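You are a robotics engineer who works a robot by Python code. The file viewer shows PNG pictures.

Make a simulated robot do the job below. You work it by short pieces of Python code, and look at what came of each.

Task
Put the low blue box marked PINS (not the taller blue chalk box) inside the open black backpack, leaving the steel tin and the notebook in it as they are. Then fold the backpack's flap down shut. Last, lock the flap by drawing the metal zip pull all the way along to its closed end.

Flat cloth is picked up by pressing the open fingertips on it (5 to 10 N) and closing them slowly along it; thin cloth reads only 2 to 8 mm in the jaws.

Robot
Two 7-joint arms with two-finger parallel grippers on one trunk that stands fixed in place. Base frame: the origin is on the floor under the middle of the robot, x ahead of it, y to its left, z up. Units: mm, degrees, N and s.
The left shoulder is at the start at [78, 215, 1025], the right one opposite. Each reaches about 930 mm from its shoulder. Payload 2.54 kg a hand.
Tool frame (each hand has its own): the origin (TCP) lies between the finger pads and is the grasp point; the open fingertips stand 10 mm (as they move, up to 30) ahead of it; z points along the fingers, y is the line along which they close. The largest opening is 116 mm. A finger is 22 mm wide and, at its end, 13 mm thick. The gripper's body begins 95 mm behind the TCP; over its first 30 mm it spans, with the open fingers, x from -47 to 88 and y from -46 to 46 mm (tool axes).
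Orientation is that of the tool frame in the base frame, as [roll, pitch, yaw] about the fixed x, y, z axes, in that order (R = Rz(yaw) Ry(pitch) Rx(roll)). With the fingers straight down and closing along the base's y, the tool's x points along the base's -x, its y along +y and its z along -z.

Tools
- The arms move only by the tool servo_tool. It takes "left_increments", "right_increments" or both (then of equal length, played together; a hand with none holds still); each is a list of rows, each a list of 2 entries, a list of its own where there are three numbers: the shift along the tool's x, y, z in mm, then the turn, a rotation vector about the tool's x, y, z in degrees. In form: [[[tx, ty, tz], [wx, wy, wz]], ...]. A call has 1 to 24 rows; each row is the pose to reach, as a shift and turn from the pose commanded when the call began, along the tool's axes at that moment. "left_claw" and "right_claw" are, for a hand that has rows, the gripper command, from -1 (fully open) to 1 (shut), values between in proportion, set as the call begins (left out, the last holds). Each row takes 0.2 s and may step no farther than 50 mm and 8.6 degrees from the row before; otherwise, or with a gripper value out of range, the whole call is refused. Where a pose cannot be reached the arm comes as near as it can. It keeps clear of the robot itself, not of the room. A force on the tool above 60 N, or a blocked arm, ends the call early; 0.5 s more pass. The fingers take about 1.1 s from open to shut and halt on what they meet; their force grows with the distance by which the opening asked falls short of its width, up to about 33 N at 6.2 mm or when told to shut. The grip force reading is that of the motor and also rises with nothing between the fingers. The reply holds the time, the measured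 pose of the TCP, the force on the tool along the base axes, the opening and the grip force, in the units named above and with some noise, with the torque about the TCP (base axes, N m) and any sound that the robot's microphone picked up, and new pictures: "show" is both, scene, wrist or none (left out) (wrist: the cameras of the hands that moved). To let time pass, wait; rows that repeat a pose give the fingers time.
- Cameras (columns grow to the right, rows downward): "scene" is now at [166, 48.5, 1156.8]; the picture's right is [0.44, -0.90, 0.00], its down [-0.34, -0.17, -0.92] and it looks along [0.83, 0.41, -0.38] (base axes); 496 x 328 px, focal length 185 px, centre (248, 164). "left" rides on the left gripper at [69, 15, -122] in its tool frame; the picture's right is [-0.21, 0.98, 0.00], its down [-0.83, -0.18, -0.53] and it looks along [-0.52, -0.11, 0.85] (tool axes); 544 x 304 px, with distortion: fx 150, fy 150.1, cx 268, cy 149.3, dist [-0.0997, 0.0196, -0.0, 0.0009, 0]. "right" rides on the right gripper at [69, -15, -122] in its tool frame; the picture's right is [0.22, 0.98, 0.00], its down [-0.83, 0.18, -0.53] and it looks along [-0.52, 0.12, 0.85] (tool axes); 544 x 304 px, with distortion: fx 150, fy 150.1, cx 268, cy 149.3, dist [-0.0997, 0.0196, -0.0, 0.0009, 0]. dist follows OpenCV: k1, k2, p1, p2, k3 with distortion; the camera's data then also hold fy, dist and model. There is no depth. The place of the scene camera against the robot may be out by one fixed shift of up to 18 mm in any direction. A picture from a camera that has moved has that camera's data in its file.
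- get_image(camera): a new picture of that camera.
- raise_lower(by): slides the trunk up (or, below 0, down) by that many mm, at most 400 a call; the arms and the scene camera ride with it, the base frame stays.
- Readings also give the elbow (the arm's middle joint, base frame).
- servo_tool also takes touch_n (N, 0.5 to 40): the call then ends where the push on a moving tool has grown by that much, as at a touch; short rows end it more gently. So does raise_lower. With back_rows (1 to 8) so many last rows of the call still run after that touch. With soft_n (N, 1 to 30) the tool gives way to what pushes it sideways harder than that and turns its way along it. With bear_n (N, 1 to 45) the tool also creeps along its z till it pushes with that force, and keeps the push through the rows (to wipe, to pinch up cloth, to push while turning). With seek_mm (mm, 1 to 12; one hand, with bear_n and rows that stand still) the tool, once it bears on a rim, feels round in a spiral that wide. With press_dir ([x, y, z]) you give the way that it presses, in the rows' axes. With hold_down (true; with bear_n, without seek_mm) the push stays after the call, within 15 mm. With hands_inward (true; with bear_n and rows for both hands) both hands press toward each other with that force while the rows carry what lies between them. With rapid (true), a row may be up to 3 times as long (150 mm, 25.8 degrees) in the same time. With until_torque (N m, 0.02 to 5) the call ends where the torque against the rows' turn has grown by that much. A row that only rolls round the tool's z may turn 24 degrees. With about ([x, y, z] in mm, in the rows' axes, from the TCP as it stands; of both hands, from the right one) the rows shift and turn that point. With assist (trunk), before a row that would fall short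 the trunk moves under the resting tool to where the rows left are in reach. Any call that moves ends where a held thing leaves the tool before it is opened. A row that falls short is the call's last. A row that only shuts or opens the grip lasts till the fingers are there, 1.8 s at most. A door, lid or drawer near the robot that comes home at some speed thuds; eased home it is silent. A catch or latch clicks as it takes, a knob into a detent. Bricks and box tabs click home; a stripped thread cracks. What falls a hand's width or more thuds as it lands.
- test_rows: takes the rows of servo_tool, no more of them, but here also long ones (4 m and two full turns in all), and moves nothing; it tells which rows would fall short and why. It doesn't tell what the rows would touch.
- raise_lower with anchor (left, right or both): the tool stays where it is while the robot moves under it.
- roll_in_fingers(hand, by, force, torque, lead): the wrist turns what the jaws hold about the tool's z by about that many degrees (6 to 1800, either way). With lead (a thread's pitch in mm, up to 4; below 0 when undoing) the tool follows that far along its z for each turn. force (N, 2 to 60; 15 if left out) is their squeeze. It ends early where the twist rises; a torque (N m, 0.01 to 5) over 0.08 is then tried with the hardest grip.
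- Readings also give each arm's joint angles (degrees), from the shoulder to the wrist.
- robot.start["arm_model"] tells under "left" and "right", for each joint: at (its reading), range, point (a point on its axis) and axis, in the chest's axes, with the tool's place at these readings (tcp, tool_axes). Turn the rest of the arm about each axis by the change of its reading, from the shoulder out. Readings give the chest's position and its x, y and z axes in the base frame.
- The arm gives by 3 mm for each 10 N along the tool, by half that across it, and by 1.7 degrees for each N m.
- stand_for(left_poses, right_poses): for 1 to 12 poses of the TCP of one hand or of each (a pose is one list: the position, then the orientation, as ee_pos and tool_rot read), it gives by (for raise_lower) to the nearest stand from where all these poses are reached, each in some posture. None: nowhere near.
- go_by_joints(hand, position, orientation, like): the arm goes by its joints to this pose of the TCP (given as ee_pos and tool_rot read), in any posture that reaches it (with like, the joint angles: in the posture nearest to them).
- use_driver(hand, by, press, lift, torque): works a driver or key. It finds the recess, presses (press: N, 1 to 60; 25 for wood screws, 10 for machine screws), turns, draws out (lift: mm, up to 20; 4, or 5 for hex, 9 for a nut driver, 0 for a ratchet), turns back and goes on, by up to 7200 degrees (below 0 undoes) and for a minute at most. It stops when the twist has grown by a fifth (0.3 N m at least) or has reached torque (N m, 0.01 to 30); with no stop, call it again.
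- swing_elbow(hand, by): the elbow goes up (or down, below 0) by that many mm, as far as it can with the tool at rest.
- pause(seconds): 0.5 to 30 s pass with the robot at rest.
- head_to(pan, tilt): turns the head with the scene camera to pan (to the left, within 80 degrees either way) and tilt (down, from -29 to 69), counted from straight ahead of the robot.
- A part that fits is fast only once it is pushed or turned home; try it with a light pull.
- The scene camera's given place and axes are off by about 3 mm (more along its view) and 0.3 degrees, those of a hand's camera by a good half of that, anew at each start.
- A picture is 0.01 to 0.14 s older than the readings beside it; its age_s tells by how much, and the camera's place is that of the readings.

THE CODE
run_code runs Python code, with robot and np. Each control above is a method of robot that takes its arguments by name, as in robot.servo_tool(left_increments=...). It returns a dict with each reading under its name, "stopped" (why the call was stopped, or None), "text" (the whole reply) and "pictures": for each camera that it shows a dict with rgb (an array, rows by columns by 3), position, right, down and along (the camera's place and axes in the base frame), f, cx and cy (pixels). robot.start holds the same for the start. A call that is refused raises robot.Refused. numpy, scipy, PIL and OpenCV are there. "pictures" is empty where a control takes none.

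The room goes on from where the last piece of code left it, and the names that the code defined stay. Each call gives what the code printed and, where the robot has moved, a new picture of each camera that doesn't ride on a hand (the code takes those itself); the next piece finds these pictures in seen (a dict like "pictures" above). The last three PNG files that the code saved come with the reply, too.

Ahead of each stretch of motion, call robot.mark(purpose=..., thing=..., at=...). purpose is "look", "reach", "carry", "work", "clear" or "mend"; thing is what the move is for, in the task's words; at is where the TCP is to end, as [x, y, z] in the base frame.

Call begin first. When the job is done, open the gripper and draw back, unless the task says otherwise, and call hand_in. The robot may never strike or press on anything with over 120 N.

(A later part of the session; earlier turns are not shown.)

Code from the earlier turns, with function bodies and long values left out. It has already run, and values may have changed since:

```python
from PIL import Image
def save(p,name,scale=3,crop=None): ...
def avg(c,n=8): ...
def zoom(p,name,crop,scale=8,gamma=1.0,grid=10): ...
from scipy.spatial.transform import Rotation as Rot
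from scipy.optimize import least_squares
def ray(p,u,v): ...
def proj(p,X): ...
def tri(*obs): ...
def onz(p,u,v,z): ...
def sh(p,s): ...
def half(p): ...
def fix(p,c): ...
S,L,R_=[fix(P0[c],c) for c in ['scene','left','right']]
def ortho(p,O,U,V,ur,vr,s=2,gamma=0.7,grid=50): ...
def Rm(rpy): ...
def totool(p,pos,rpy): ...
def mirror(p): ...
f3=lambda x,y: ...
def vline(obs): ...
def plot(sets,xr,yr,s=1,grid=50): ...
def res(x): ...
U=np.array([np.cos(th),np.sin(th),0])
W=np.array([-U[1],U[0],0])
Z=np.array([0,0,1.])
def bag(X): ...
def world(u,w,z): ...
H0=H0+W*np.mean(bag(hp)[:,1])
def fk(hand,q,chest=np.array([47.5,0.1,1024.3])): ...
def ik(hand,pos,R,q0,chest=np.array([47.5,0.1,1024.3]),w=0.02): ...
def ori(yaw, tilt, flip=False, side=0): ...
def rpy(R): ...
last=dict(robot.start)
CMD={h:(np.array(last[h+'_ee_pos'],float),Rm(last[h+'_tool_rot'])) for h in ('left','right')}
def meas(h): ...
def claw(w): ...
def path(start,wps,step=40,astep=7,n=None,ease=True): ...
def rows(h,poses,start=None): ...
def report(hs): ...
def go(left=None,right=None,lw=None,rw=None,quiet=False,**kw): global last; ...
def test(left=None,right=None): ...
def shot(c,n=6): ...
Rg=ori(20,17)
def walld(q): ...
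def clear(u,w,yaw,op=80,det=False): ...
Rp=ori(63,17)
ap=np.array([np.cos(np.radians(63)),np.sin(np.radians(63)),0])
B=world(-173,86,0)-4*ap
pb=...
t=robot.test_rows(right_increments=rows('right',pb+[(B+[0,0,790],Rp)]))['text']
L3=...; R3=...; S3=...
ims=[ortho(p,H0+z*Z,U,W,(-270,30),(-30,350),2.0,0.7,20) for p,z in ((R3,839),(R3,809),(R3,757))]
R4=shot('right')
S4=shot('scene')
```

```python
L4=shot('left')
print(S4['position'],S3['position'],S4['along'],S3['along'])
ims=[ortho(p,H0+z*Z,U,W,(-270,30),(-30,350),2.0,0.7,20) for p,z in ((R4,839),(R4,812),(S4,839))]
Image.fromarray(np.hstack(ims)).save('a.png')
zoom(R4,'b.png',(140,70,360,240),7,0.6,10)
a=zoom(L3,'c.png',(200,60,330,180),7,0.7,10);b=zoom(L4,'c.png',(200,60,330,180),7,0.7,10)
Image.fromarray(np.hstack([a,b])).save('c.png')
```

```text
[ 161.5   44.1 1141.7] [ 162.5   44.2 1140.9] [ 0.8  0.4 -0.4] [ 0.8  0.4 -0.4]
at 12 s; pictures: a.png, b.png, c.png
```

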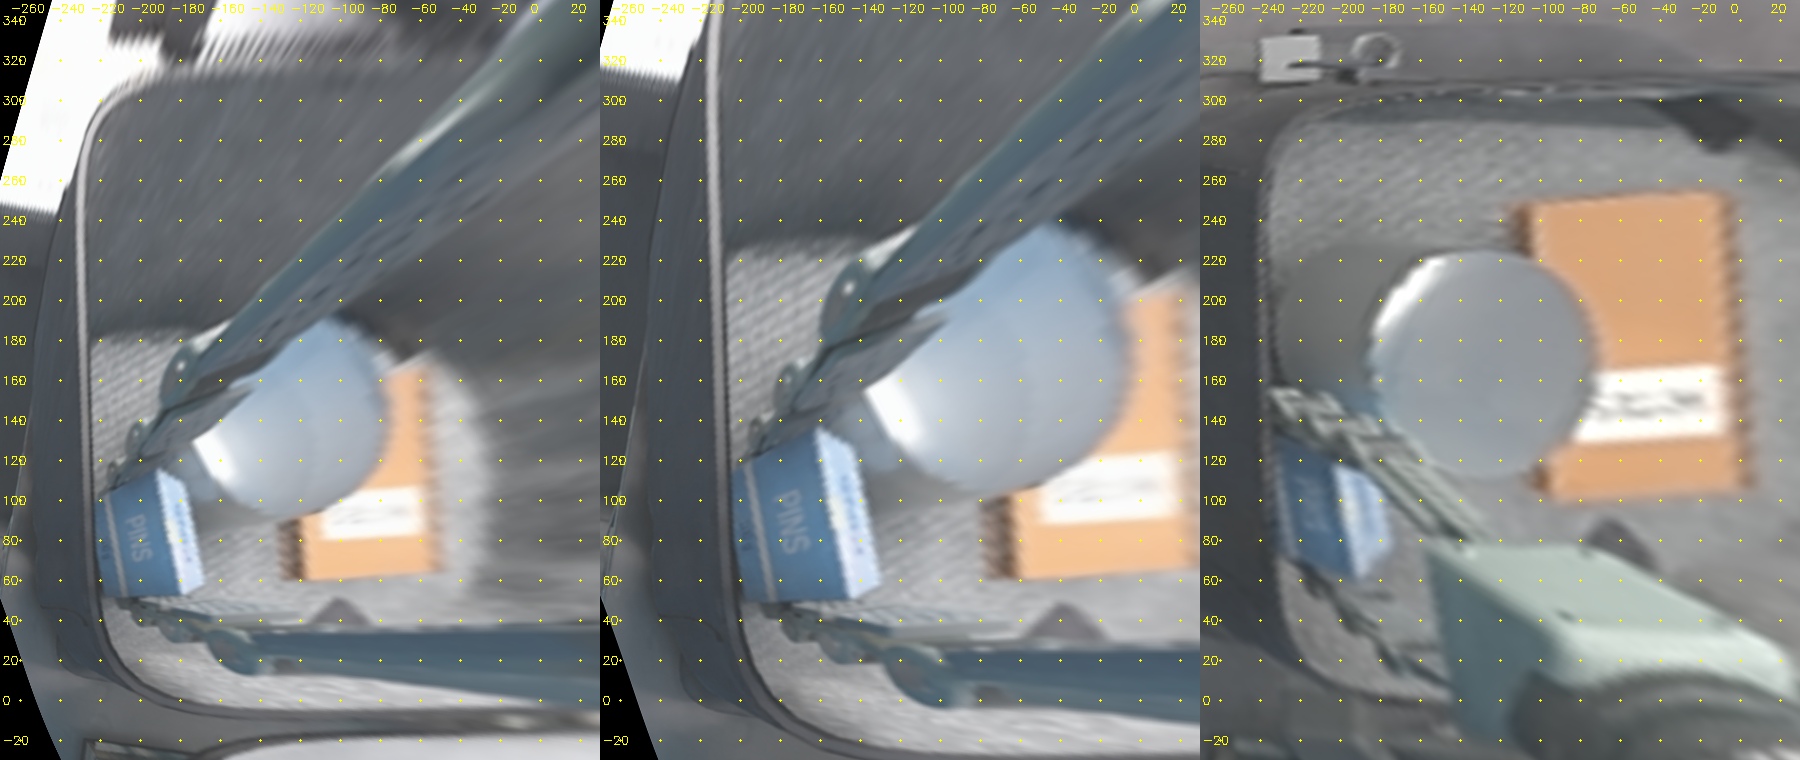

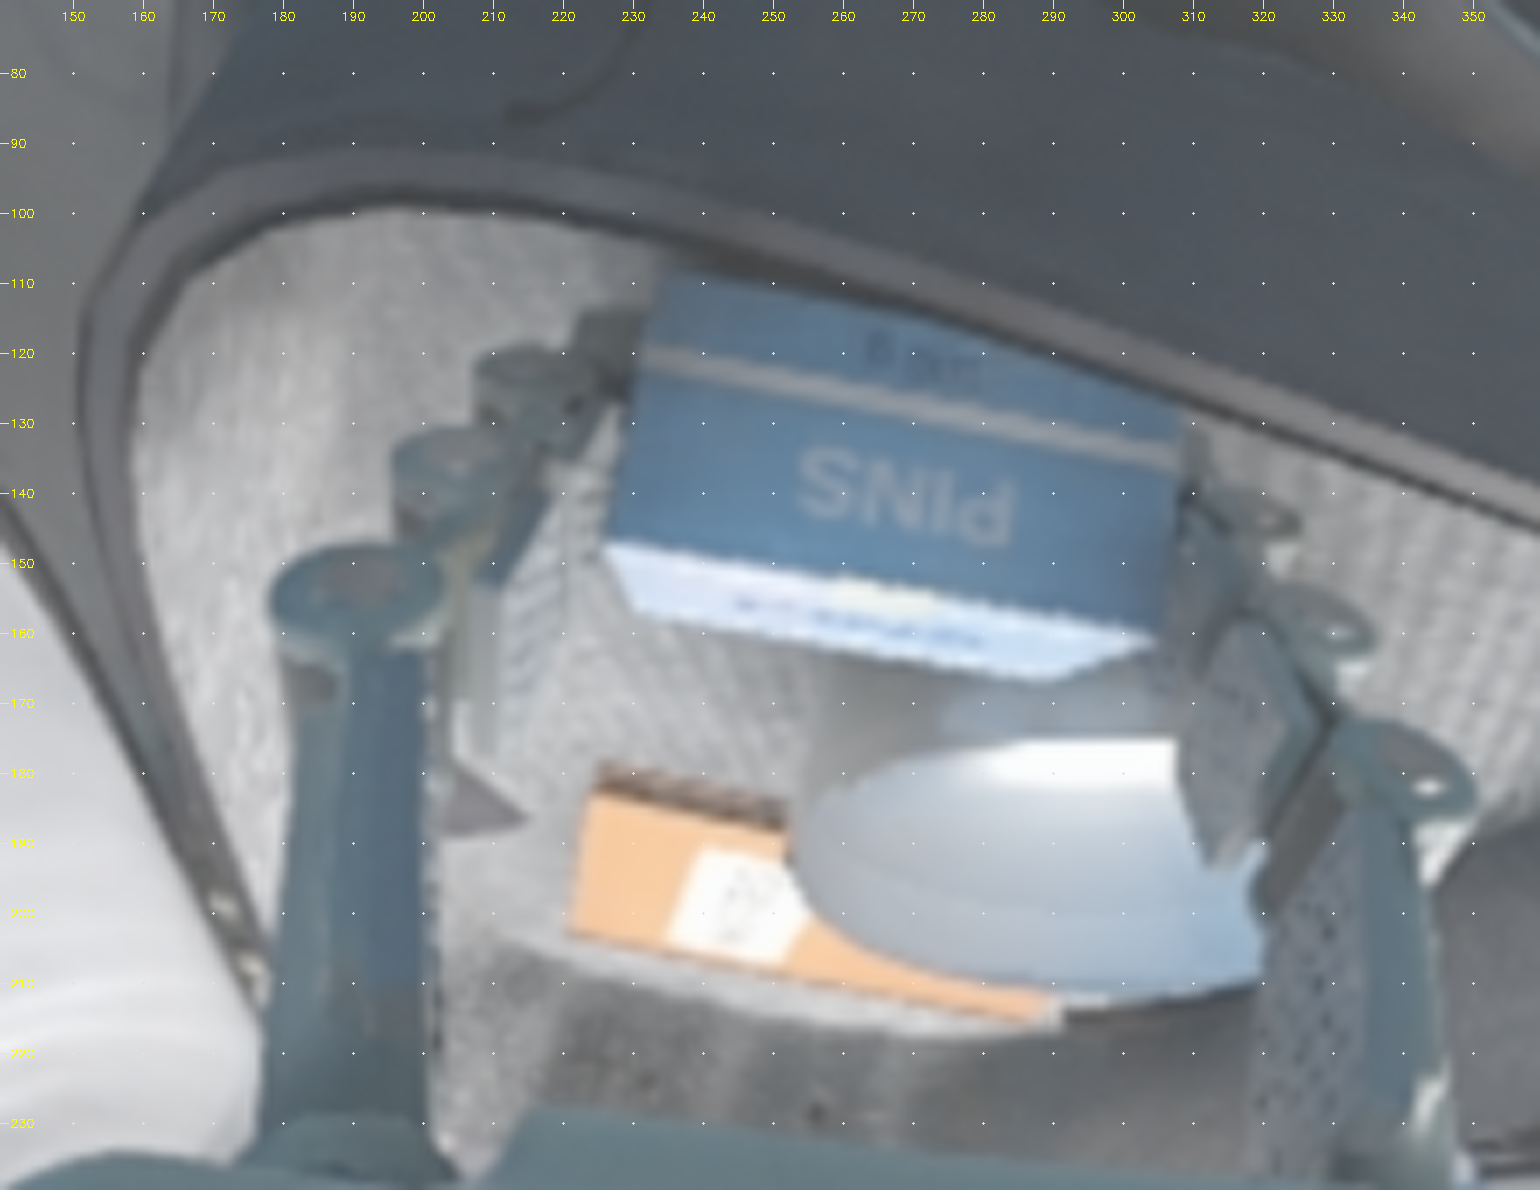

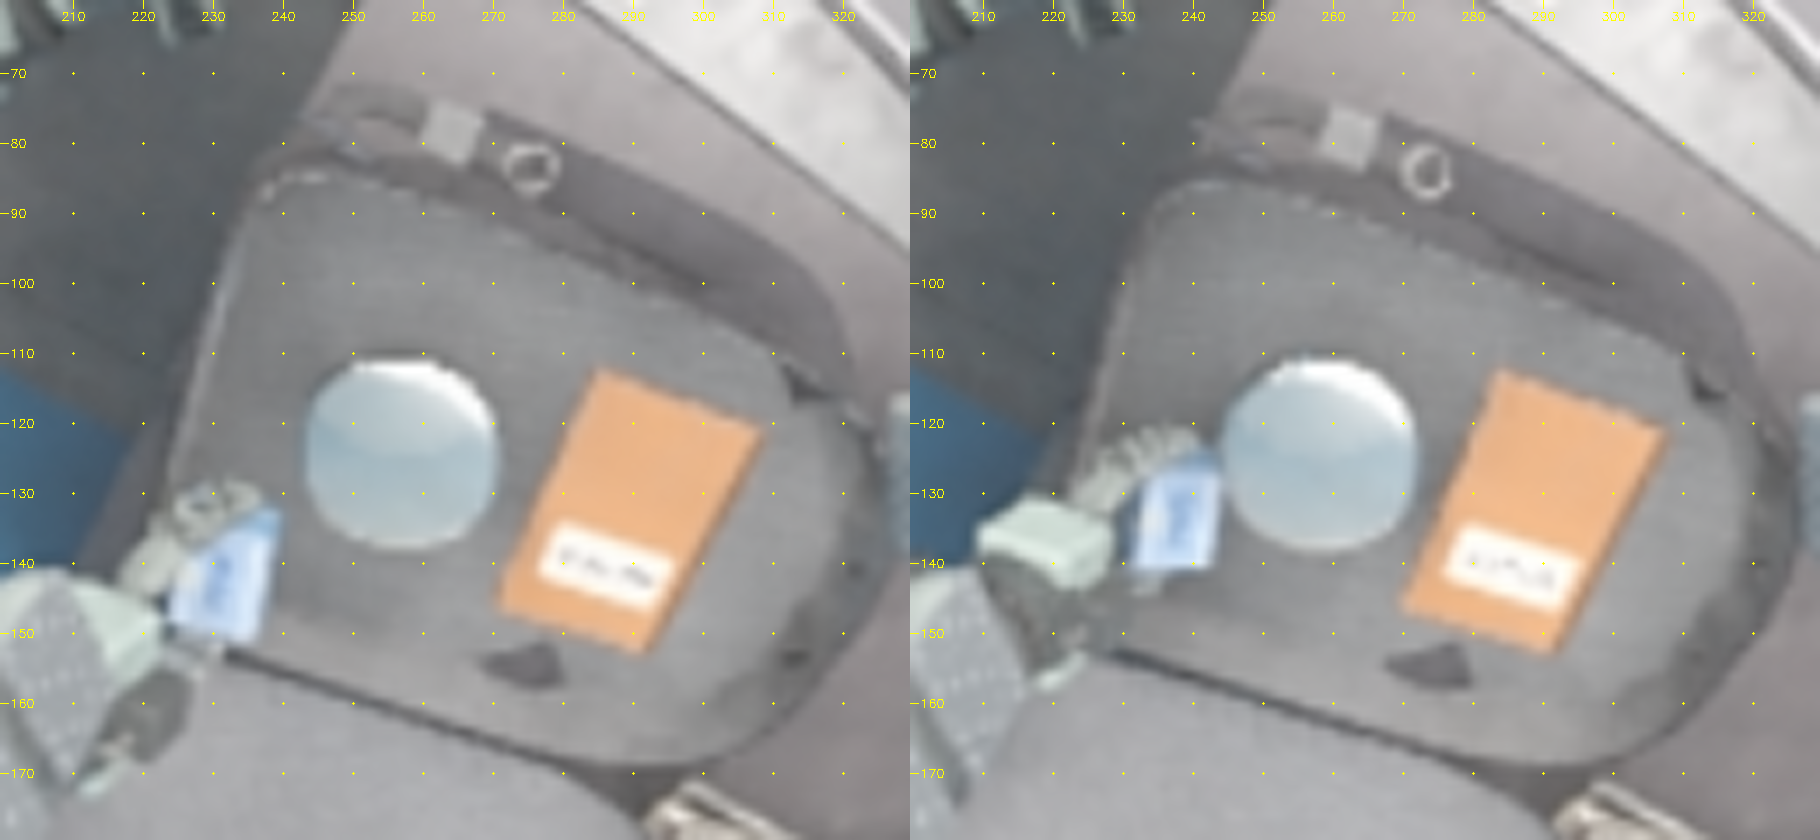

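```python
T4=meas('right');T3=(np.array([535.3,237.3,895.8]),Rm([-179.9,16.6,-116.8]))
R3t=totool(R3,*T3);R4t=totool(R4,*T4)
# corners (a,b,c): a fwd, b left, c up
o3={(-1,-1,-1):(237,99),(-1,1,-1):(308,115.5),(-1,-1,1):(228,124),(-1,1,1):(312,141),(1,-1,1):(227,158),(1,1,1):(293,171)}
o4={(-1,-1,-1):(234,108),(-1,1,-1):(309,126),(-1,-1,1):(225.7,146.5),(-1,1,1):(305,160.5),(1,-1,1):(230,157),(1,1,1):(289.5,167)}
def corner(k,c,ang,dim):
    Rb=ori(0,ang).T
    return c+Rb@(np.array(k)*dim/2)
def res(x):
    dim=np.array([x[0],71.5,x[1]]);out=[]
    for k,v in o3.items(): out+=list(proj(R3t,corner(k,x[2:5],x[5],dim))-v)
    for k,v in o4.items(): out+=list(proj(R4t,corner(k,x[6:9],x[9],dim))-v)
    return out
o=least_squares(res,[46,37,0,0,15,17,0,0,15,50]);print(o.x,np.std(o.fun));bx=o.x
dim=np.array([bx[0],71.5,bx[1]])
import itertools
for k in itertools.product((-1,1),repeat=3):
    print(k,bag(T3[0]+T3[1]@corner(k,bx[2:5],bx[5],dim)),bag(T4[0]+T4[1]@corner(k,bx[6:9],bx[9],dim)))
# tin
tinobs=[(R4,252,193),(R4,258,183),(R4,272,177),(R4,295,174.7),(R4,260,204),(R4,280,210.5),(R4,300,211.7),(R4,318,209),(L4,244.3,124.5),(L4,272,124.5),(L4,258,110.7),(L4,258,138),(S4,188.5,211),(S4,231,205),(S4,212,195.3),(S4,207,221)]
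def rt(x): return [np.linalg.norm(bag(onz(p,a,b,x[2]))[:2]-x[:2])-x[3] for p,a,b in tinobs]
o=least_squares(rt,[-91,159,812,62]);print(o.x,o.fun)
zoom(R3,'a.png',(170,85,360,200),8,0.7,10)
```

```text
Traceback (most recent call last):
  File "code21", line 15, in <module>
    o=least_squares(res,[46,37,0,0,15,17,0,0,15,50]);print(o.x,np.std(o.fun));bx=o.x
ValueError: `f0` passed has more than 1 dimension.
at 12 s; pictures: none, as the robot has not moved
```

```python
def corner(k,c,ang,dim):
    Rb=ori(0,float(ang)).T
    return np.array(c)+Rb@(np.array(k)*dim/2)
def resb(x):
    dim=np.array([x[0],71.5,x[1]]);out=[]
    for k,v in o3.items(): out+=list(np.ravel(proj(R3t,corner(k,x[2:5],x[5],dim))-np.array(v)))
    for k,v in o4.items(): out+=list(np.ravel(proj(R4t,corner(k,x[6:9],x[9],dim))-np.array(v)))
    return np.array(out)
print(T3[1].shape,T4[1].shape,R3t['position'],R4t['position'],corner((1,1,1),[0,0,15],17,np.array([46,71,37])))
o=least_squares(resb,np.array([46,37,0,0,15,17,0,0,15,50.]));print(o.x,np.std(o.fun));bx=o.x
dim=np.array([bx[0],71.5,bx[1]])
import itertools
for k in itertools.product((-1,1),repeat=3):
    print(k,bag(T3[0]+T3[1]@corner(k,bx[2:5],bx[5],dim)),bag(T4[0]+T4[1]@corner(k,bx[6:9],bx[9],dim)))
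tinobs=[(R4,252,193),(R4,258,183),(R4,272,177),(R4,295,174.7),(R4,260,204),(R4,280,210.5),(R4,300,211.7),(R4,318,209),(L4,244.3,124.5),(L4,272,124.5),(L4,258,110.7),(L4,258,138),(S4,188.5,211),(S4,231,205),(S4,212,195.3),(S4,207,221)]
def rt(x): return [np.linalg.norm(bag(onz(p,a,b,x[2]))[:2]-x[:2])-x[3] for p,a,b in tinobs]
o=least_squares(rt,[-91,159,812,62]);print(o.x,o.fun)
```

```text
(3, 3) (3, 3) [[-32.3  -2.1   0.3]
 [  2.1 -32.3   1.2]
 [ -0.2  -1.2 -32.3]] [[-33.1  -2.1   0.3]
 [  2.1 -33.1   1.2]
 [ -0.3  -1.2 -33.1]] [-27.4  35.5   4. ]
[ 53.   43.1   7.4 -32.3  18.7  28.3   5.9 -10.5  26.9  63. ] 14035.106824460949
(-1, -1, -1) [-198.2   13.6  860.1] [-200.8   38.1  795.8]
(-1, -1, 1) [-189.6   15.1  902.4] [-170.3   43.6  825.8]
(-1, 1, -1) [-209.2   84.3  860. ] [-212.   108.7  794.1]
(-1, 1, 1) [-200.5   85.7  902.2] [-181.5  114.2  824.2]
(1, -1, -1) [-147.    21.6  849.3] [-164.3   43.   757.8]
(1, -1, 1) [-138.3   23.   891.6] [-133.8   48.5  787.8]
(1, 1, -1) [-157.9   92.2  849.2] [-175.5  113.6  756.1]
(1, 1, 1) [-149.3   93.6  891.5] [-145.   119.1  786.1]
[-93.6 163.6 821.5  62.4] [ 1.8  0.6 -0.4 -2.5  4.9  4.   1.9 -1.1 -7.7 -0.2  1.  -1.4 -5.2  4.7 -9.2  8.8]
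at 12 s; pictures: none, as the robot has not moved
```

```python
R3t=totool(R3,T3[0],rpy(T3[1]));R4t=totool(R4,T4[0],rpy(T4[1]))
print(R3t['position'],R4t['position'])
o=least_squares(resb,np.array([46,37,0,0,15,17,0,0,15,50.]));print(o.x,np.std(o.fun));bx=o.x
dim=np.array([bx[0],71.5,bx[1]])
for k in itertools.product((-1,1),repeat=3):
    print(k,bag(T3[0]+T3[1]@corner(k,bx[2:5],bx[5],dim)),bag(T4[0]+T4[1]@corner(k,bx[6:9],bx[9],dim)))
zoom(R3,'a.png',(170,85,360,200),8,0.7,10)
a=zoom(S3,'c.png',(180,180,290,260),8,0.7,10);b=zoom(S4,'c.png',(180,180,290,260),8,0.7,10)
Image.fromarray(np.hstack([a,b])).save('c.png')
```

```text
[  69.2  -14.4 -122.3] [  68.6  -17.3 -121.3]
[49.  35.5 -0.6  0.3 12.6 18.4 -8.1 -2.3 15.9 43.7] 0.5057005729924225
(-1, -1, -1) [-192.2   47.6  866.9] [-188.    48.6  801.4]
(-1, -1, 1) [-191.1   47.8  902.4] [-172.5   51.8  833.1]
(-1, 1, -1) [-203.2  118.2  866.8] [-199.3  119.2  799.7]
(-1, 1, 1) [-202.1  118.5  902.3] [-183.7  122.4  831.4]
(1, -1, -1) [-143.8   55.1  865.4] [-144.7   54.9  779.4]
(1, -1, 1) [-142.7   55.3  900.9] [-129.1   58.2  811.2]
(1, 1, -1) [-154.8  125.7  865.3] [-155.9  125.5  777.8]
(1, 1, 1) [-153.7  126.   900.7] [-140.3  128.8  809.5]
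at 12 s; pictures: a.png, c.png
```

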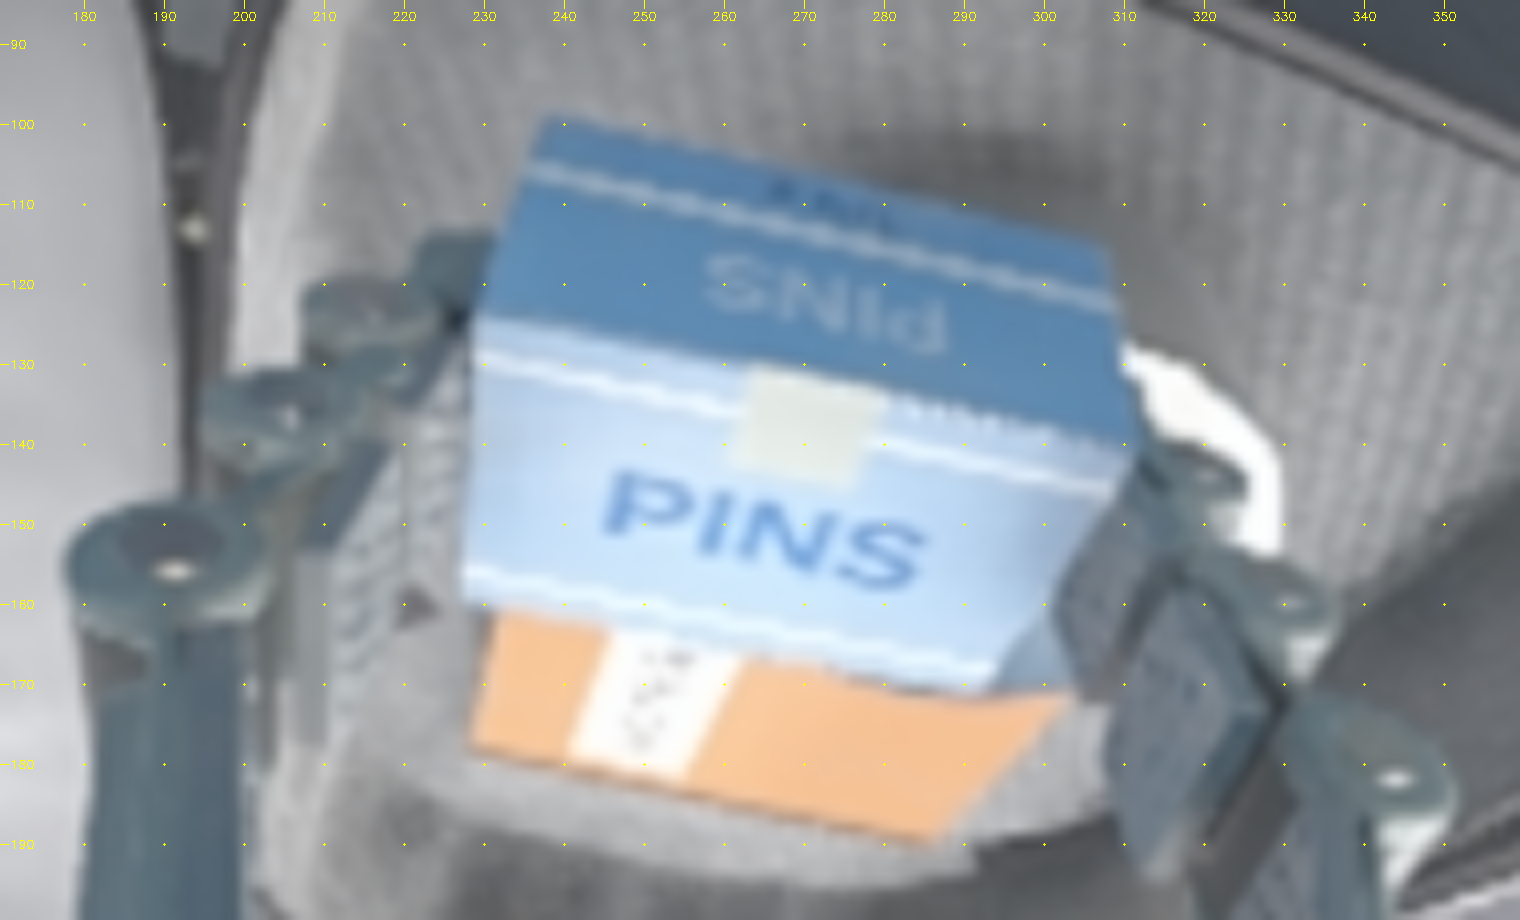

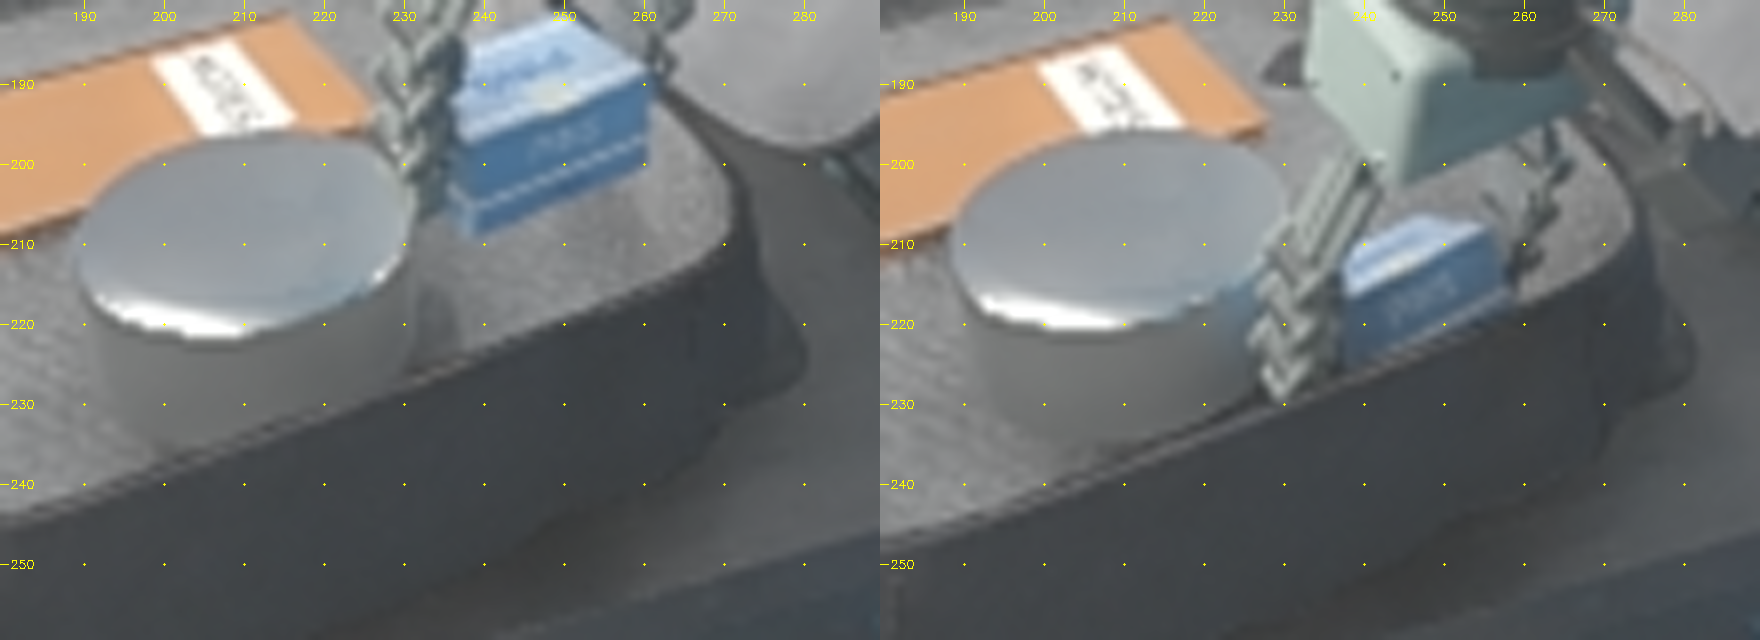

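```python
def rotabout(pose,pt,axis,deg):
    Q=Rot.from_rotvec(np.array(axis)*np.radians(deg)).as_matrix()
    return (pt+Q@(pose[0]-pt),Q@pose[1])
piv=world(-140.3,128.8,809.5)
Tn=rotabout(rotabout(T4,piv,U,-11),piv,Z,4)
Tn=(Tn[0]-1.5*U,Tn[1])
print(bag(Tn[0]),bag(Tn[0]+Tn[1]@[11,-57,-27]),bag(T4[0]+T4[1]@[11,-57,-27]),bag(Tn[0]+Tn[1]@[11,57,-27]),bag(Tn[0]+Tn[1]@[11,57,-52]))
for k in itertools.product((-1,1),repeat=3): print(k,bag(Tn[0]+Tn[1]@corner(k,bx[6:9],bx[9],dim)))
pm=path(CMD['right'],[Tn],step=10,astep=4)
t=robot.test_rows(right_increments=rows('right',pm+[(Tn[0]-22*Z,Tn[1])]))['text'];print(t)
```

```text
[-175.7   89.2  825.6] [-181.3   35.7  860.2] [-186.2   30.6  842.1] [-206.8  144.1  836.1] [-214.5  147.6  859.7]
(-1, -1, -1) [-183.8   45.4  816.8]
(-1, -1, 1) [-168.9   55.6  847.3]
(-1, 1, -1) [-199.8  113.4  801.7]
(-1, 1, 1) [-184.9  123.7  832.2]
(1, -1, -1) [-140.7   50.4  794.1]
(1, -1, 1) [-125.8   60.7  824.6]
(1, 1, -1) [-156.7  118.5  779. ]
(1, 1, 1) [-141.8  128.8  809.5]
every row is in reach
at 12 s; pictures: scene
```

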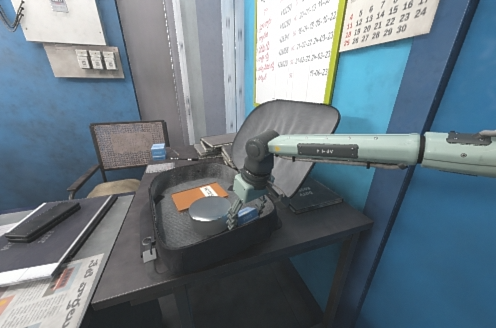

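```python
Tn=(Tn[0]+2*W,Tn[1])
robot.mark(purpose='mend',thing='low blue box marked PINS',at=list(Tn[0]-20*Z))
go(right=path(CMD['right'],[Tn],step=10,astep=4))
if abs(last['right_force'][2])<4:
    go(right=path(CMD['right'],[(Tn[0]-28*Z,Tn[1])],step=3.5,ease=False),touch_n=2.5)
R5=shot('right');S5=shot('scene');T5=meas('right')
zoom(R5,'a.png',(120,60,420,250),5,0.6,20)
zoom(S5,'b.png',(120,120,320,290),6,0.7,20)
```

```text
right err [-0.6  0.2  0.7] [-0.  -0.1  0.1]
t 13.4 stopped None chest [48.2, 0.1, 1024.3]
right [531.1, 241.7, 826.3] bag [-175.9   91.8  826.3] [-167.3, 15.0, -109.0] F [-0.1, 0.5, -1.6] T [0.01, 0.0, -0.02] grip 69.9 18.3 q [106.0, -11.3, -104.3, 76.2, -87.2, 66.4, -160.8] elbow [405.2, -128.4, 1114.7]
right joints allow a turn about the tool's z of [340.0, -10.0]
right err [ 0.7 -0.5 17.5] [0.  0.  0.1]
t 14.8 stopped stopped in row 5 (right hand): the force on the tool changed by as much as was asked; the commanded pose now lies on the row's line, as far along as the tool got chest [48.2, -0.1, 1024.3]
right [532.4, 241.0, 815.1] bag [-175.7   90.4  815.1] [-167.4, 15.0, -109.0] F [-0.2, -1.4, 0.8] T [0.04, 0.02, -0.01] grip 69.9 18.2 q [105.1, -11.3, -105.0, 76.4, -88.0, 65.6, -160.3] elbow [407.0, -128.6, 1106.6]
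right joints allow a turn about the tool's z of [330.0, -10.0]
stopped in row 5 (right hand) the force on the tool changed by as much as was asked; the commanded pose now lies on the row's line, as far along as the tool got
at 15 s; pictures: scene, a.png, b.png
```

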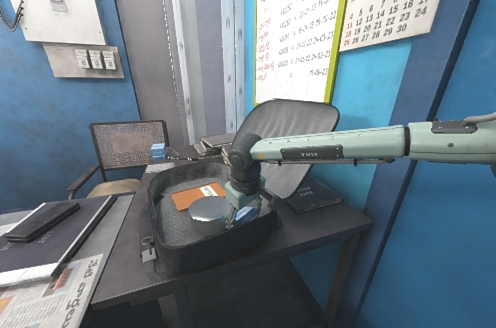

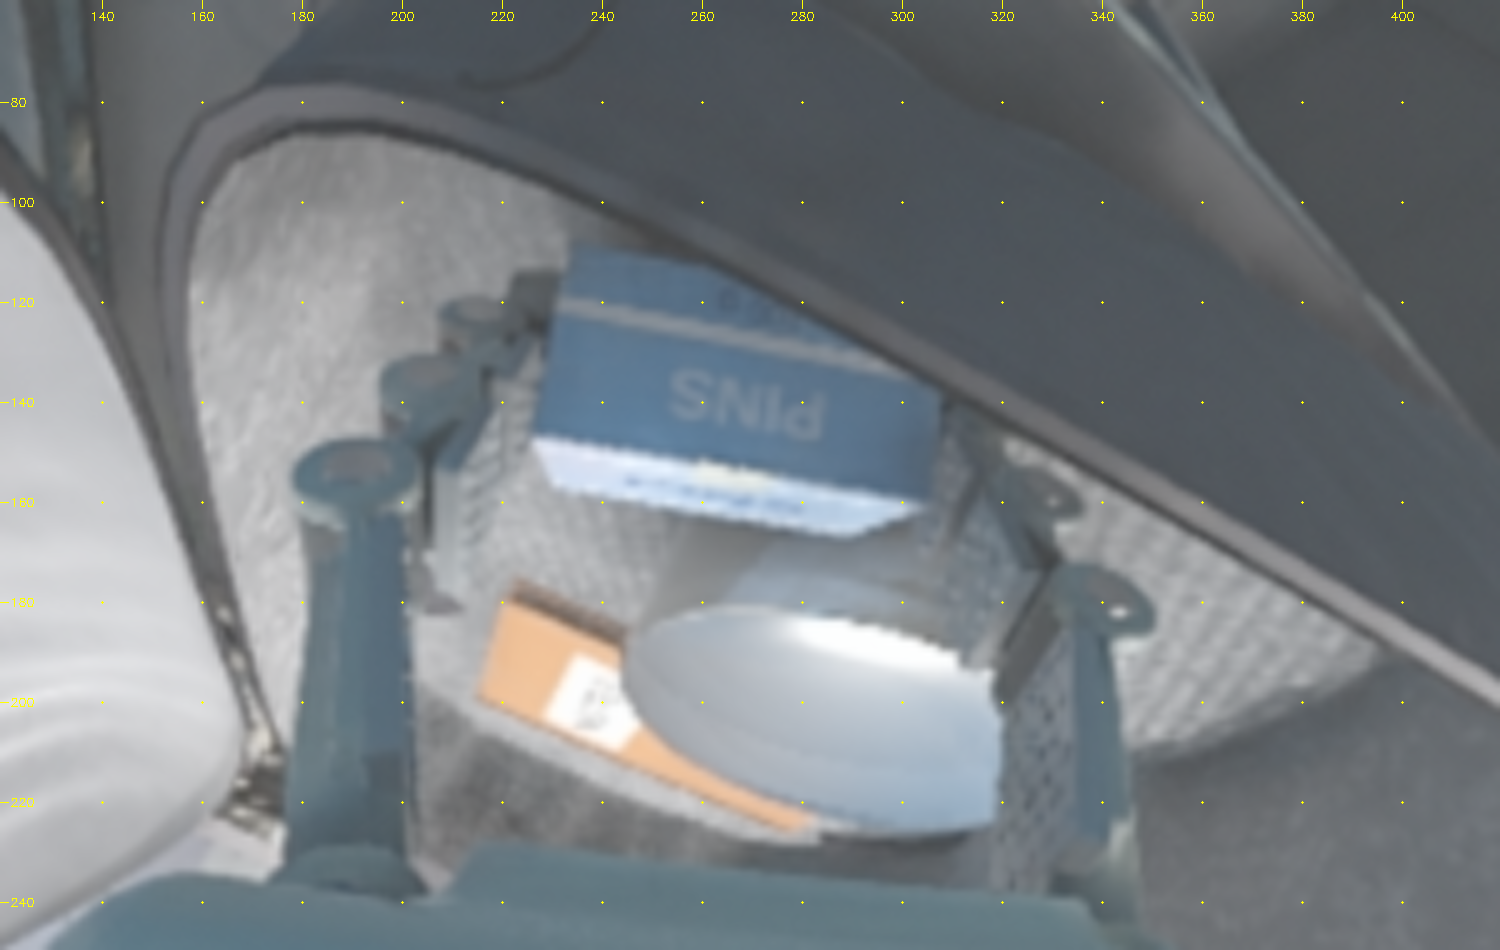

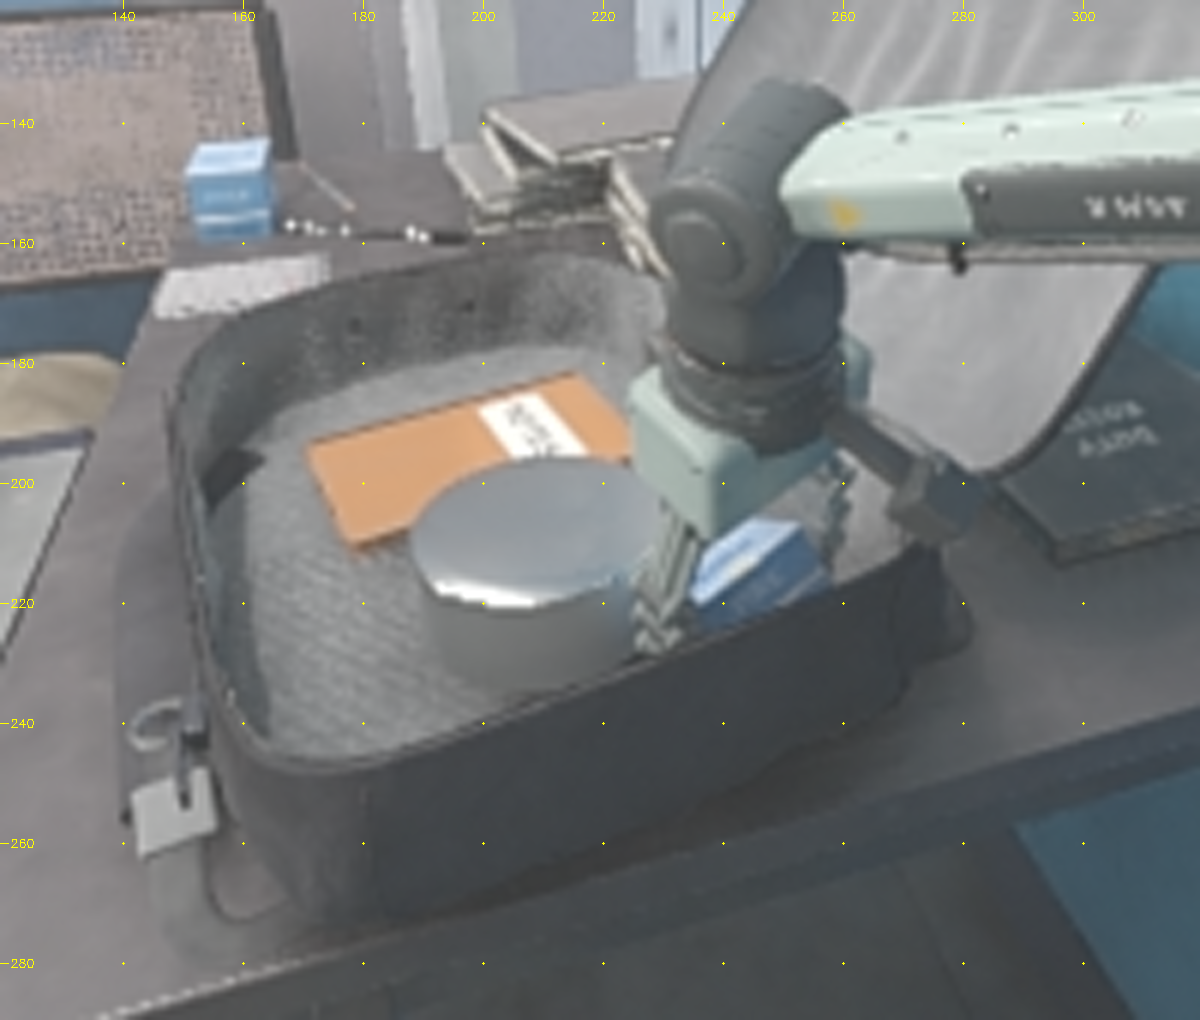

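```python
robot.mark(purpose='clear',thing='low blue box marked PINS',at=list(T5[0]-90*T5[1][:,2]))
go(right=[CMD['right']],rw=82)
R6=shot('right');S6=shot('scene');L6=shot('left');T6=meas('right')
zoom(R6,'a.png',(120,60,520,250),4,0.6,20)
zoom(S6,'b.png',(120,120,320,290),6,0.7,20)
zoom(L6,'c.png',(200,60,330,180),7,0.7,10)
```

```text
right err [0. 0. 0.] [0. 0. 0.]
t 15.7 stopped None chest [48.2, -0.0, 1024.3]
right [532.4, 241.0, 815.1] bag [-175.7   90.4  815.1] [-167.4, 15.0, -109.0] F [0.5, -0.6, 0.0] T [-0.01, -0.03, -0.02] grip 82.7 0.0 q [105.1, -11.3, -105.0, 76.4, -88.0, 65.6, -160.3] elbow [406.5, -127.0, 1106.4]
left_mean force [0.02, 0.33, 0.17]
right_mean force [-0.1, -0.06, 0.04]
right joints allow a turn about the tool's z of [330.0, -10.0]
at 16 s; pictures: scene, a.png, b.png, c.png
```

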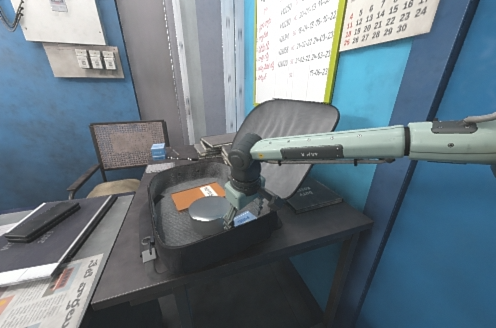

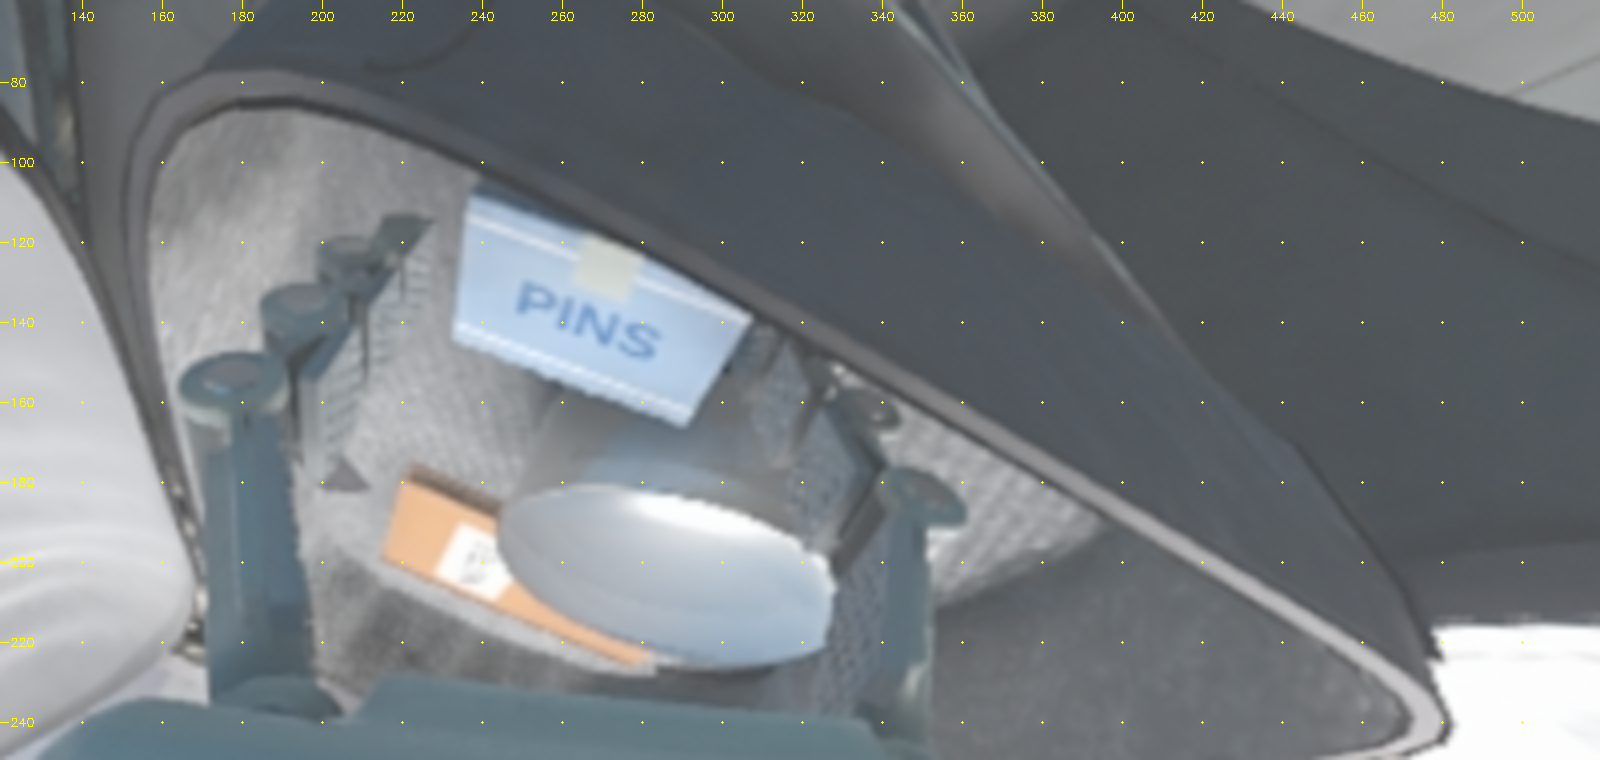

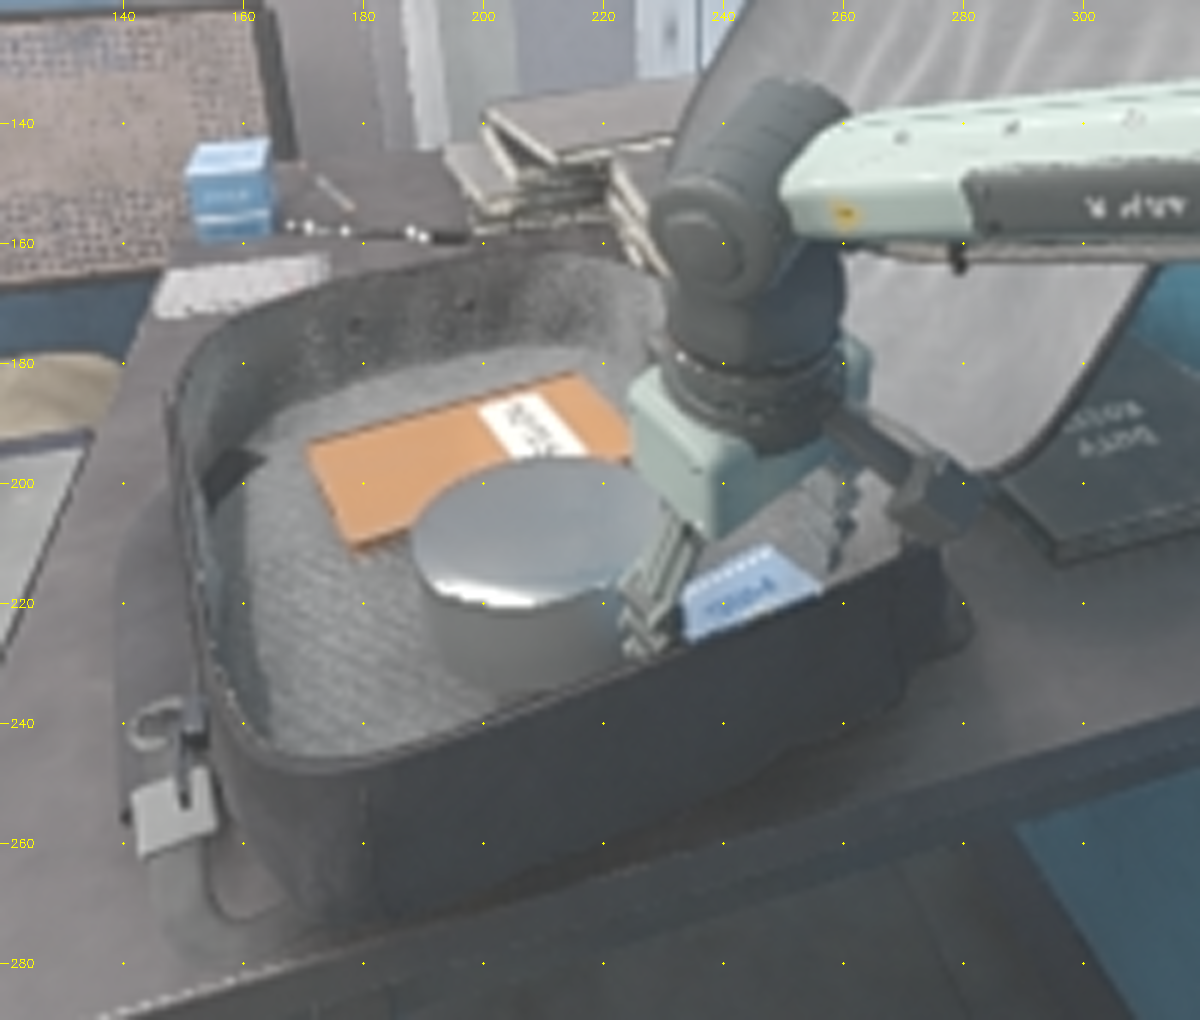

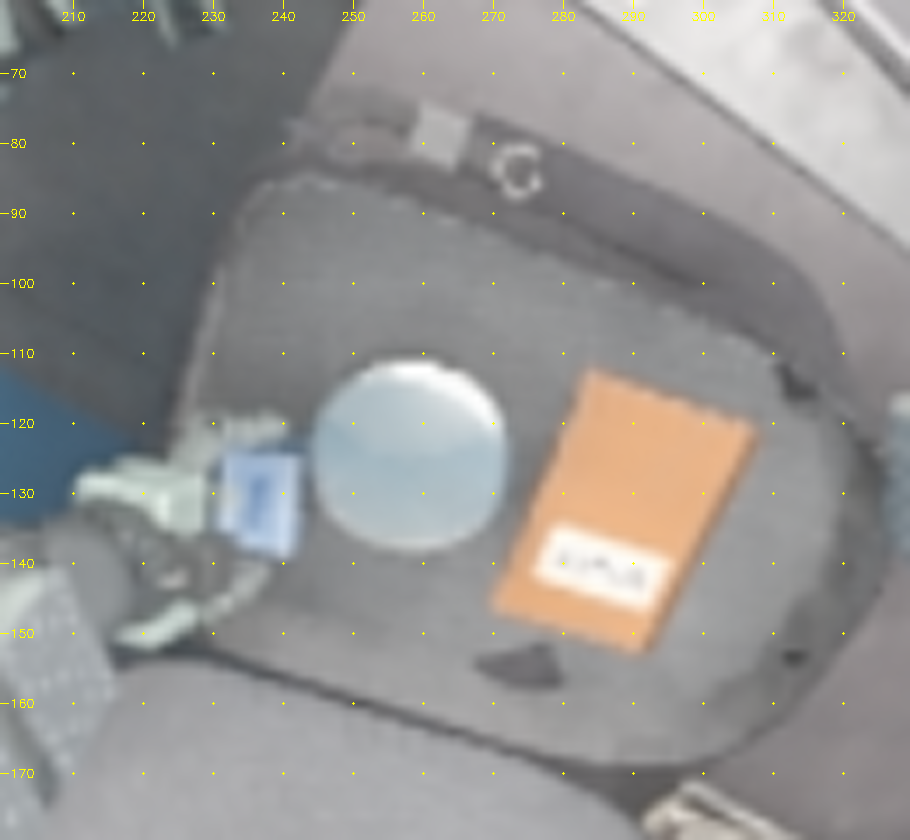

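```python
zoom(R6,'a.png',(380,190,544,304),9,0.7,10)
zoom(R4,'b.png',(330,170,500,250),9,0.7,10)
zoom(S6,'c.png',(125,165,185,275),12,0.6,5)
print('box',[bag(tri((R6,*a),(S6,*b))[0]) for a,b in [((232.5,144),(247.5,210.3)),((237,108.3),(256.5,218))]],bag(tri((R6,290.5,166),(L6,242.5,124.5))[0]),bag(tri((R6,307.5,139),(L6,231.5,123.5))[0]))
```

```text
box [array([-145.6,   61.2,  805.8]), array([-176.4,   48. ,  790.6])] [-152.6  131.5  803.2] [-198.6  120.3  807.4]
at 16 s; pictures: a.png, b.png, c.png
```

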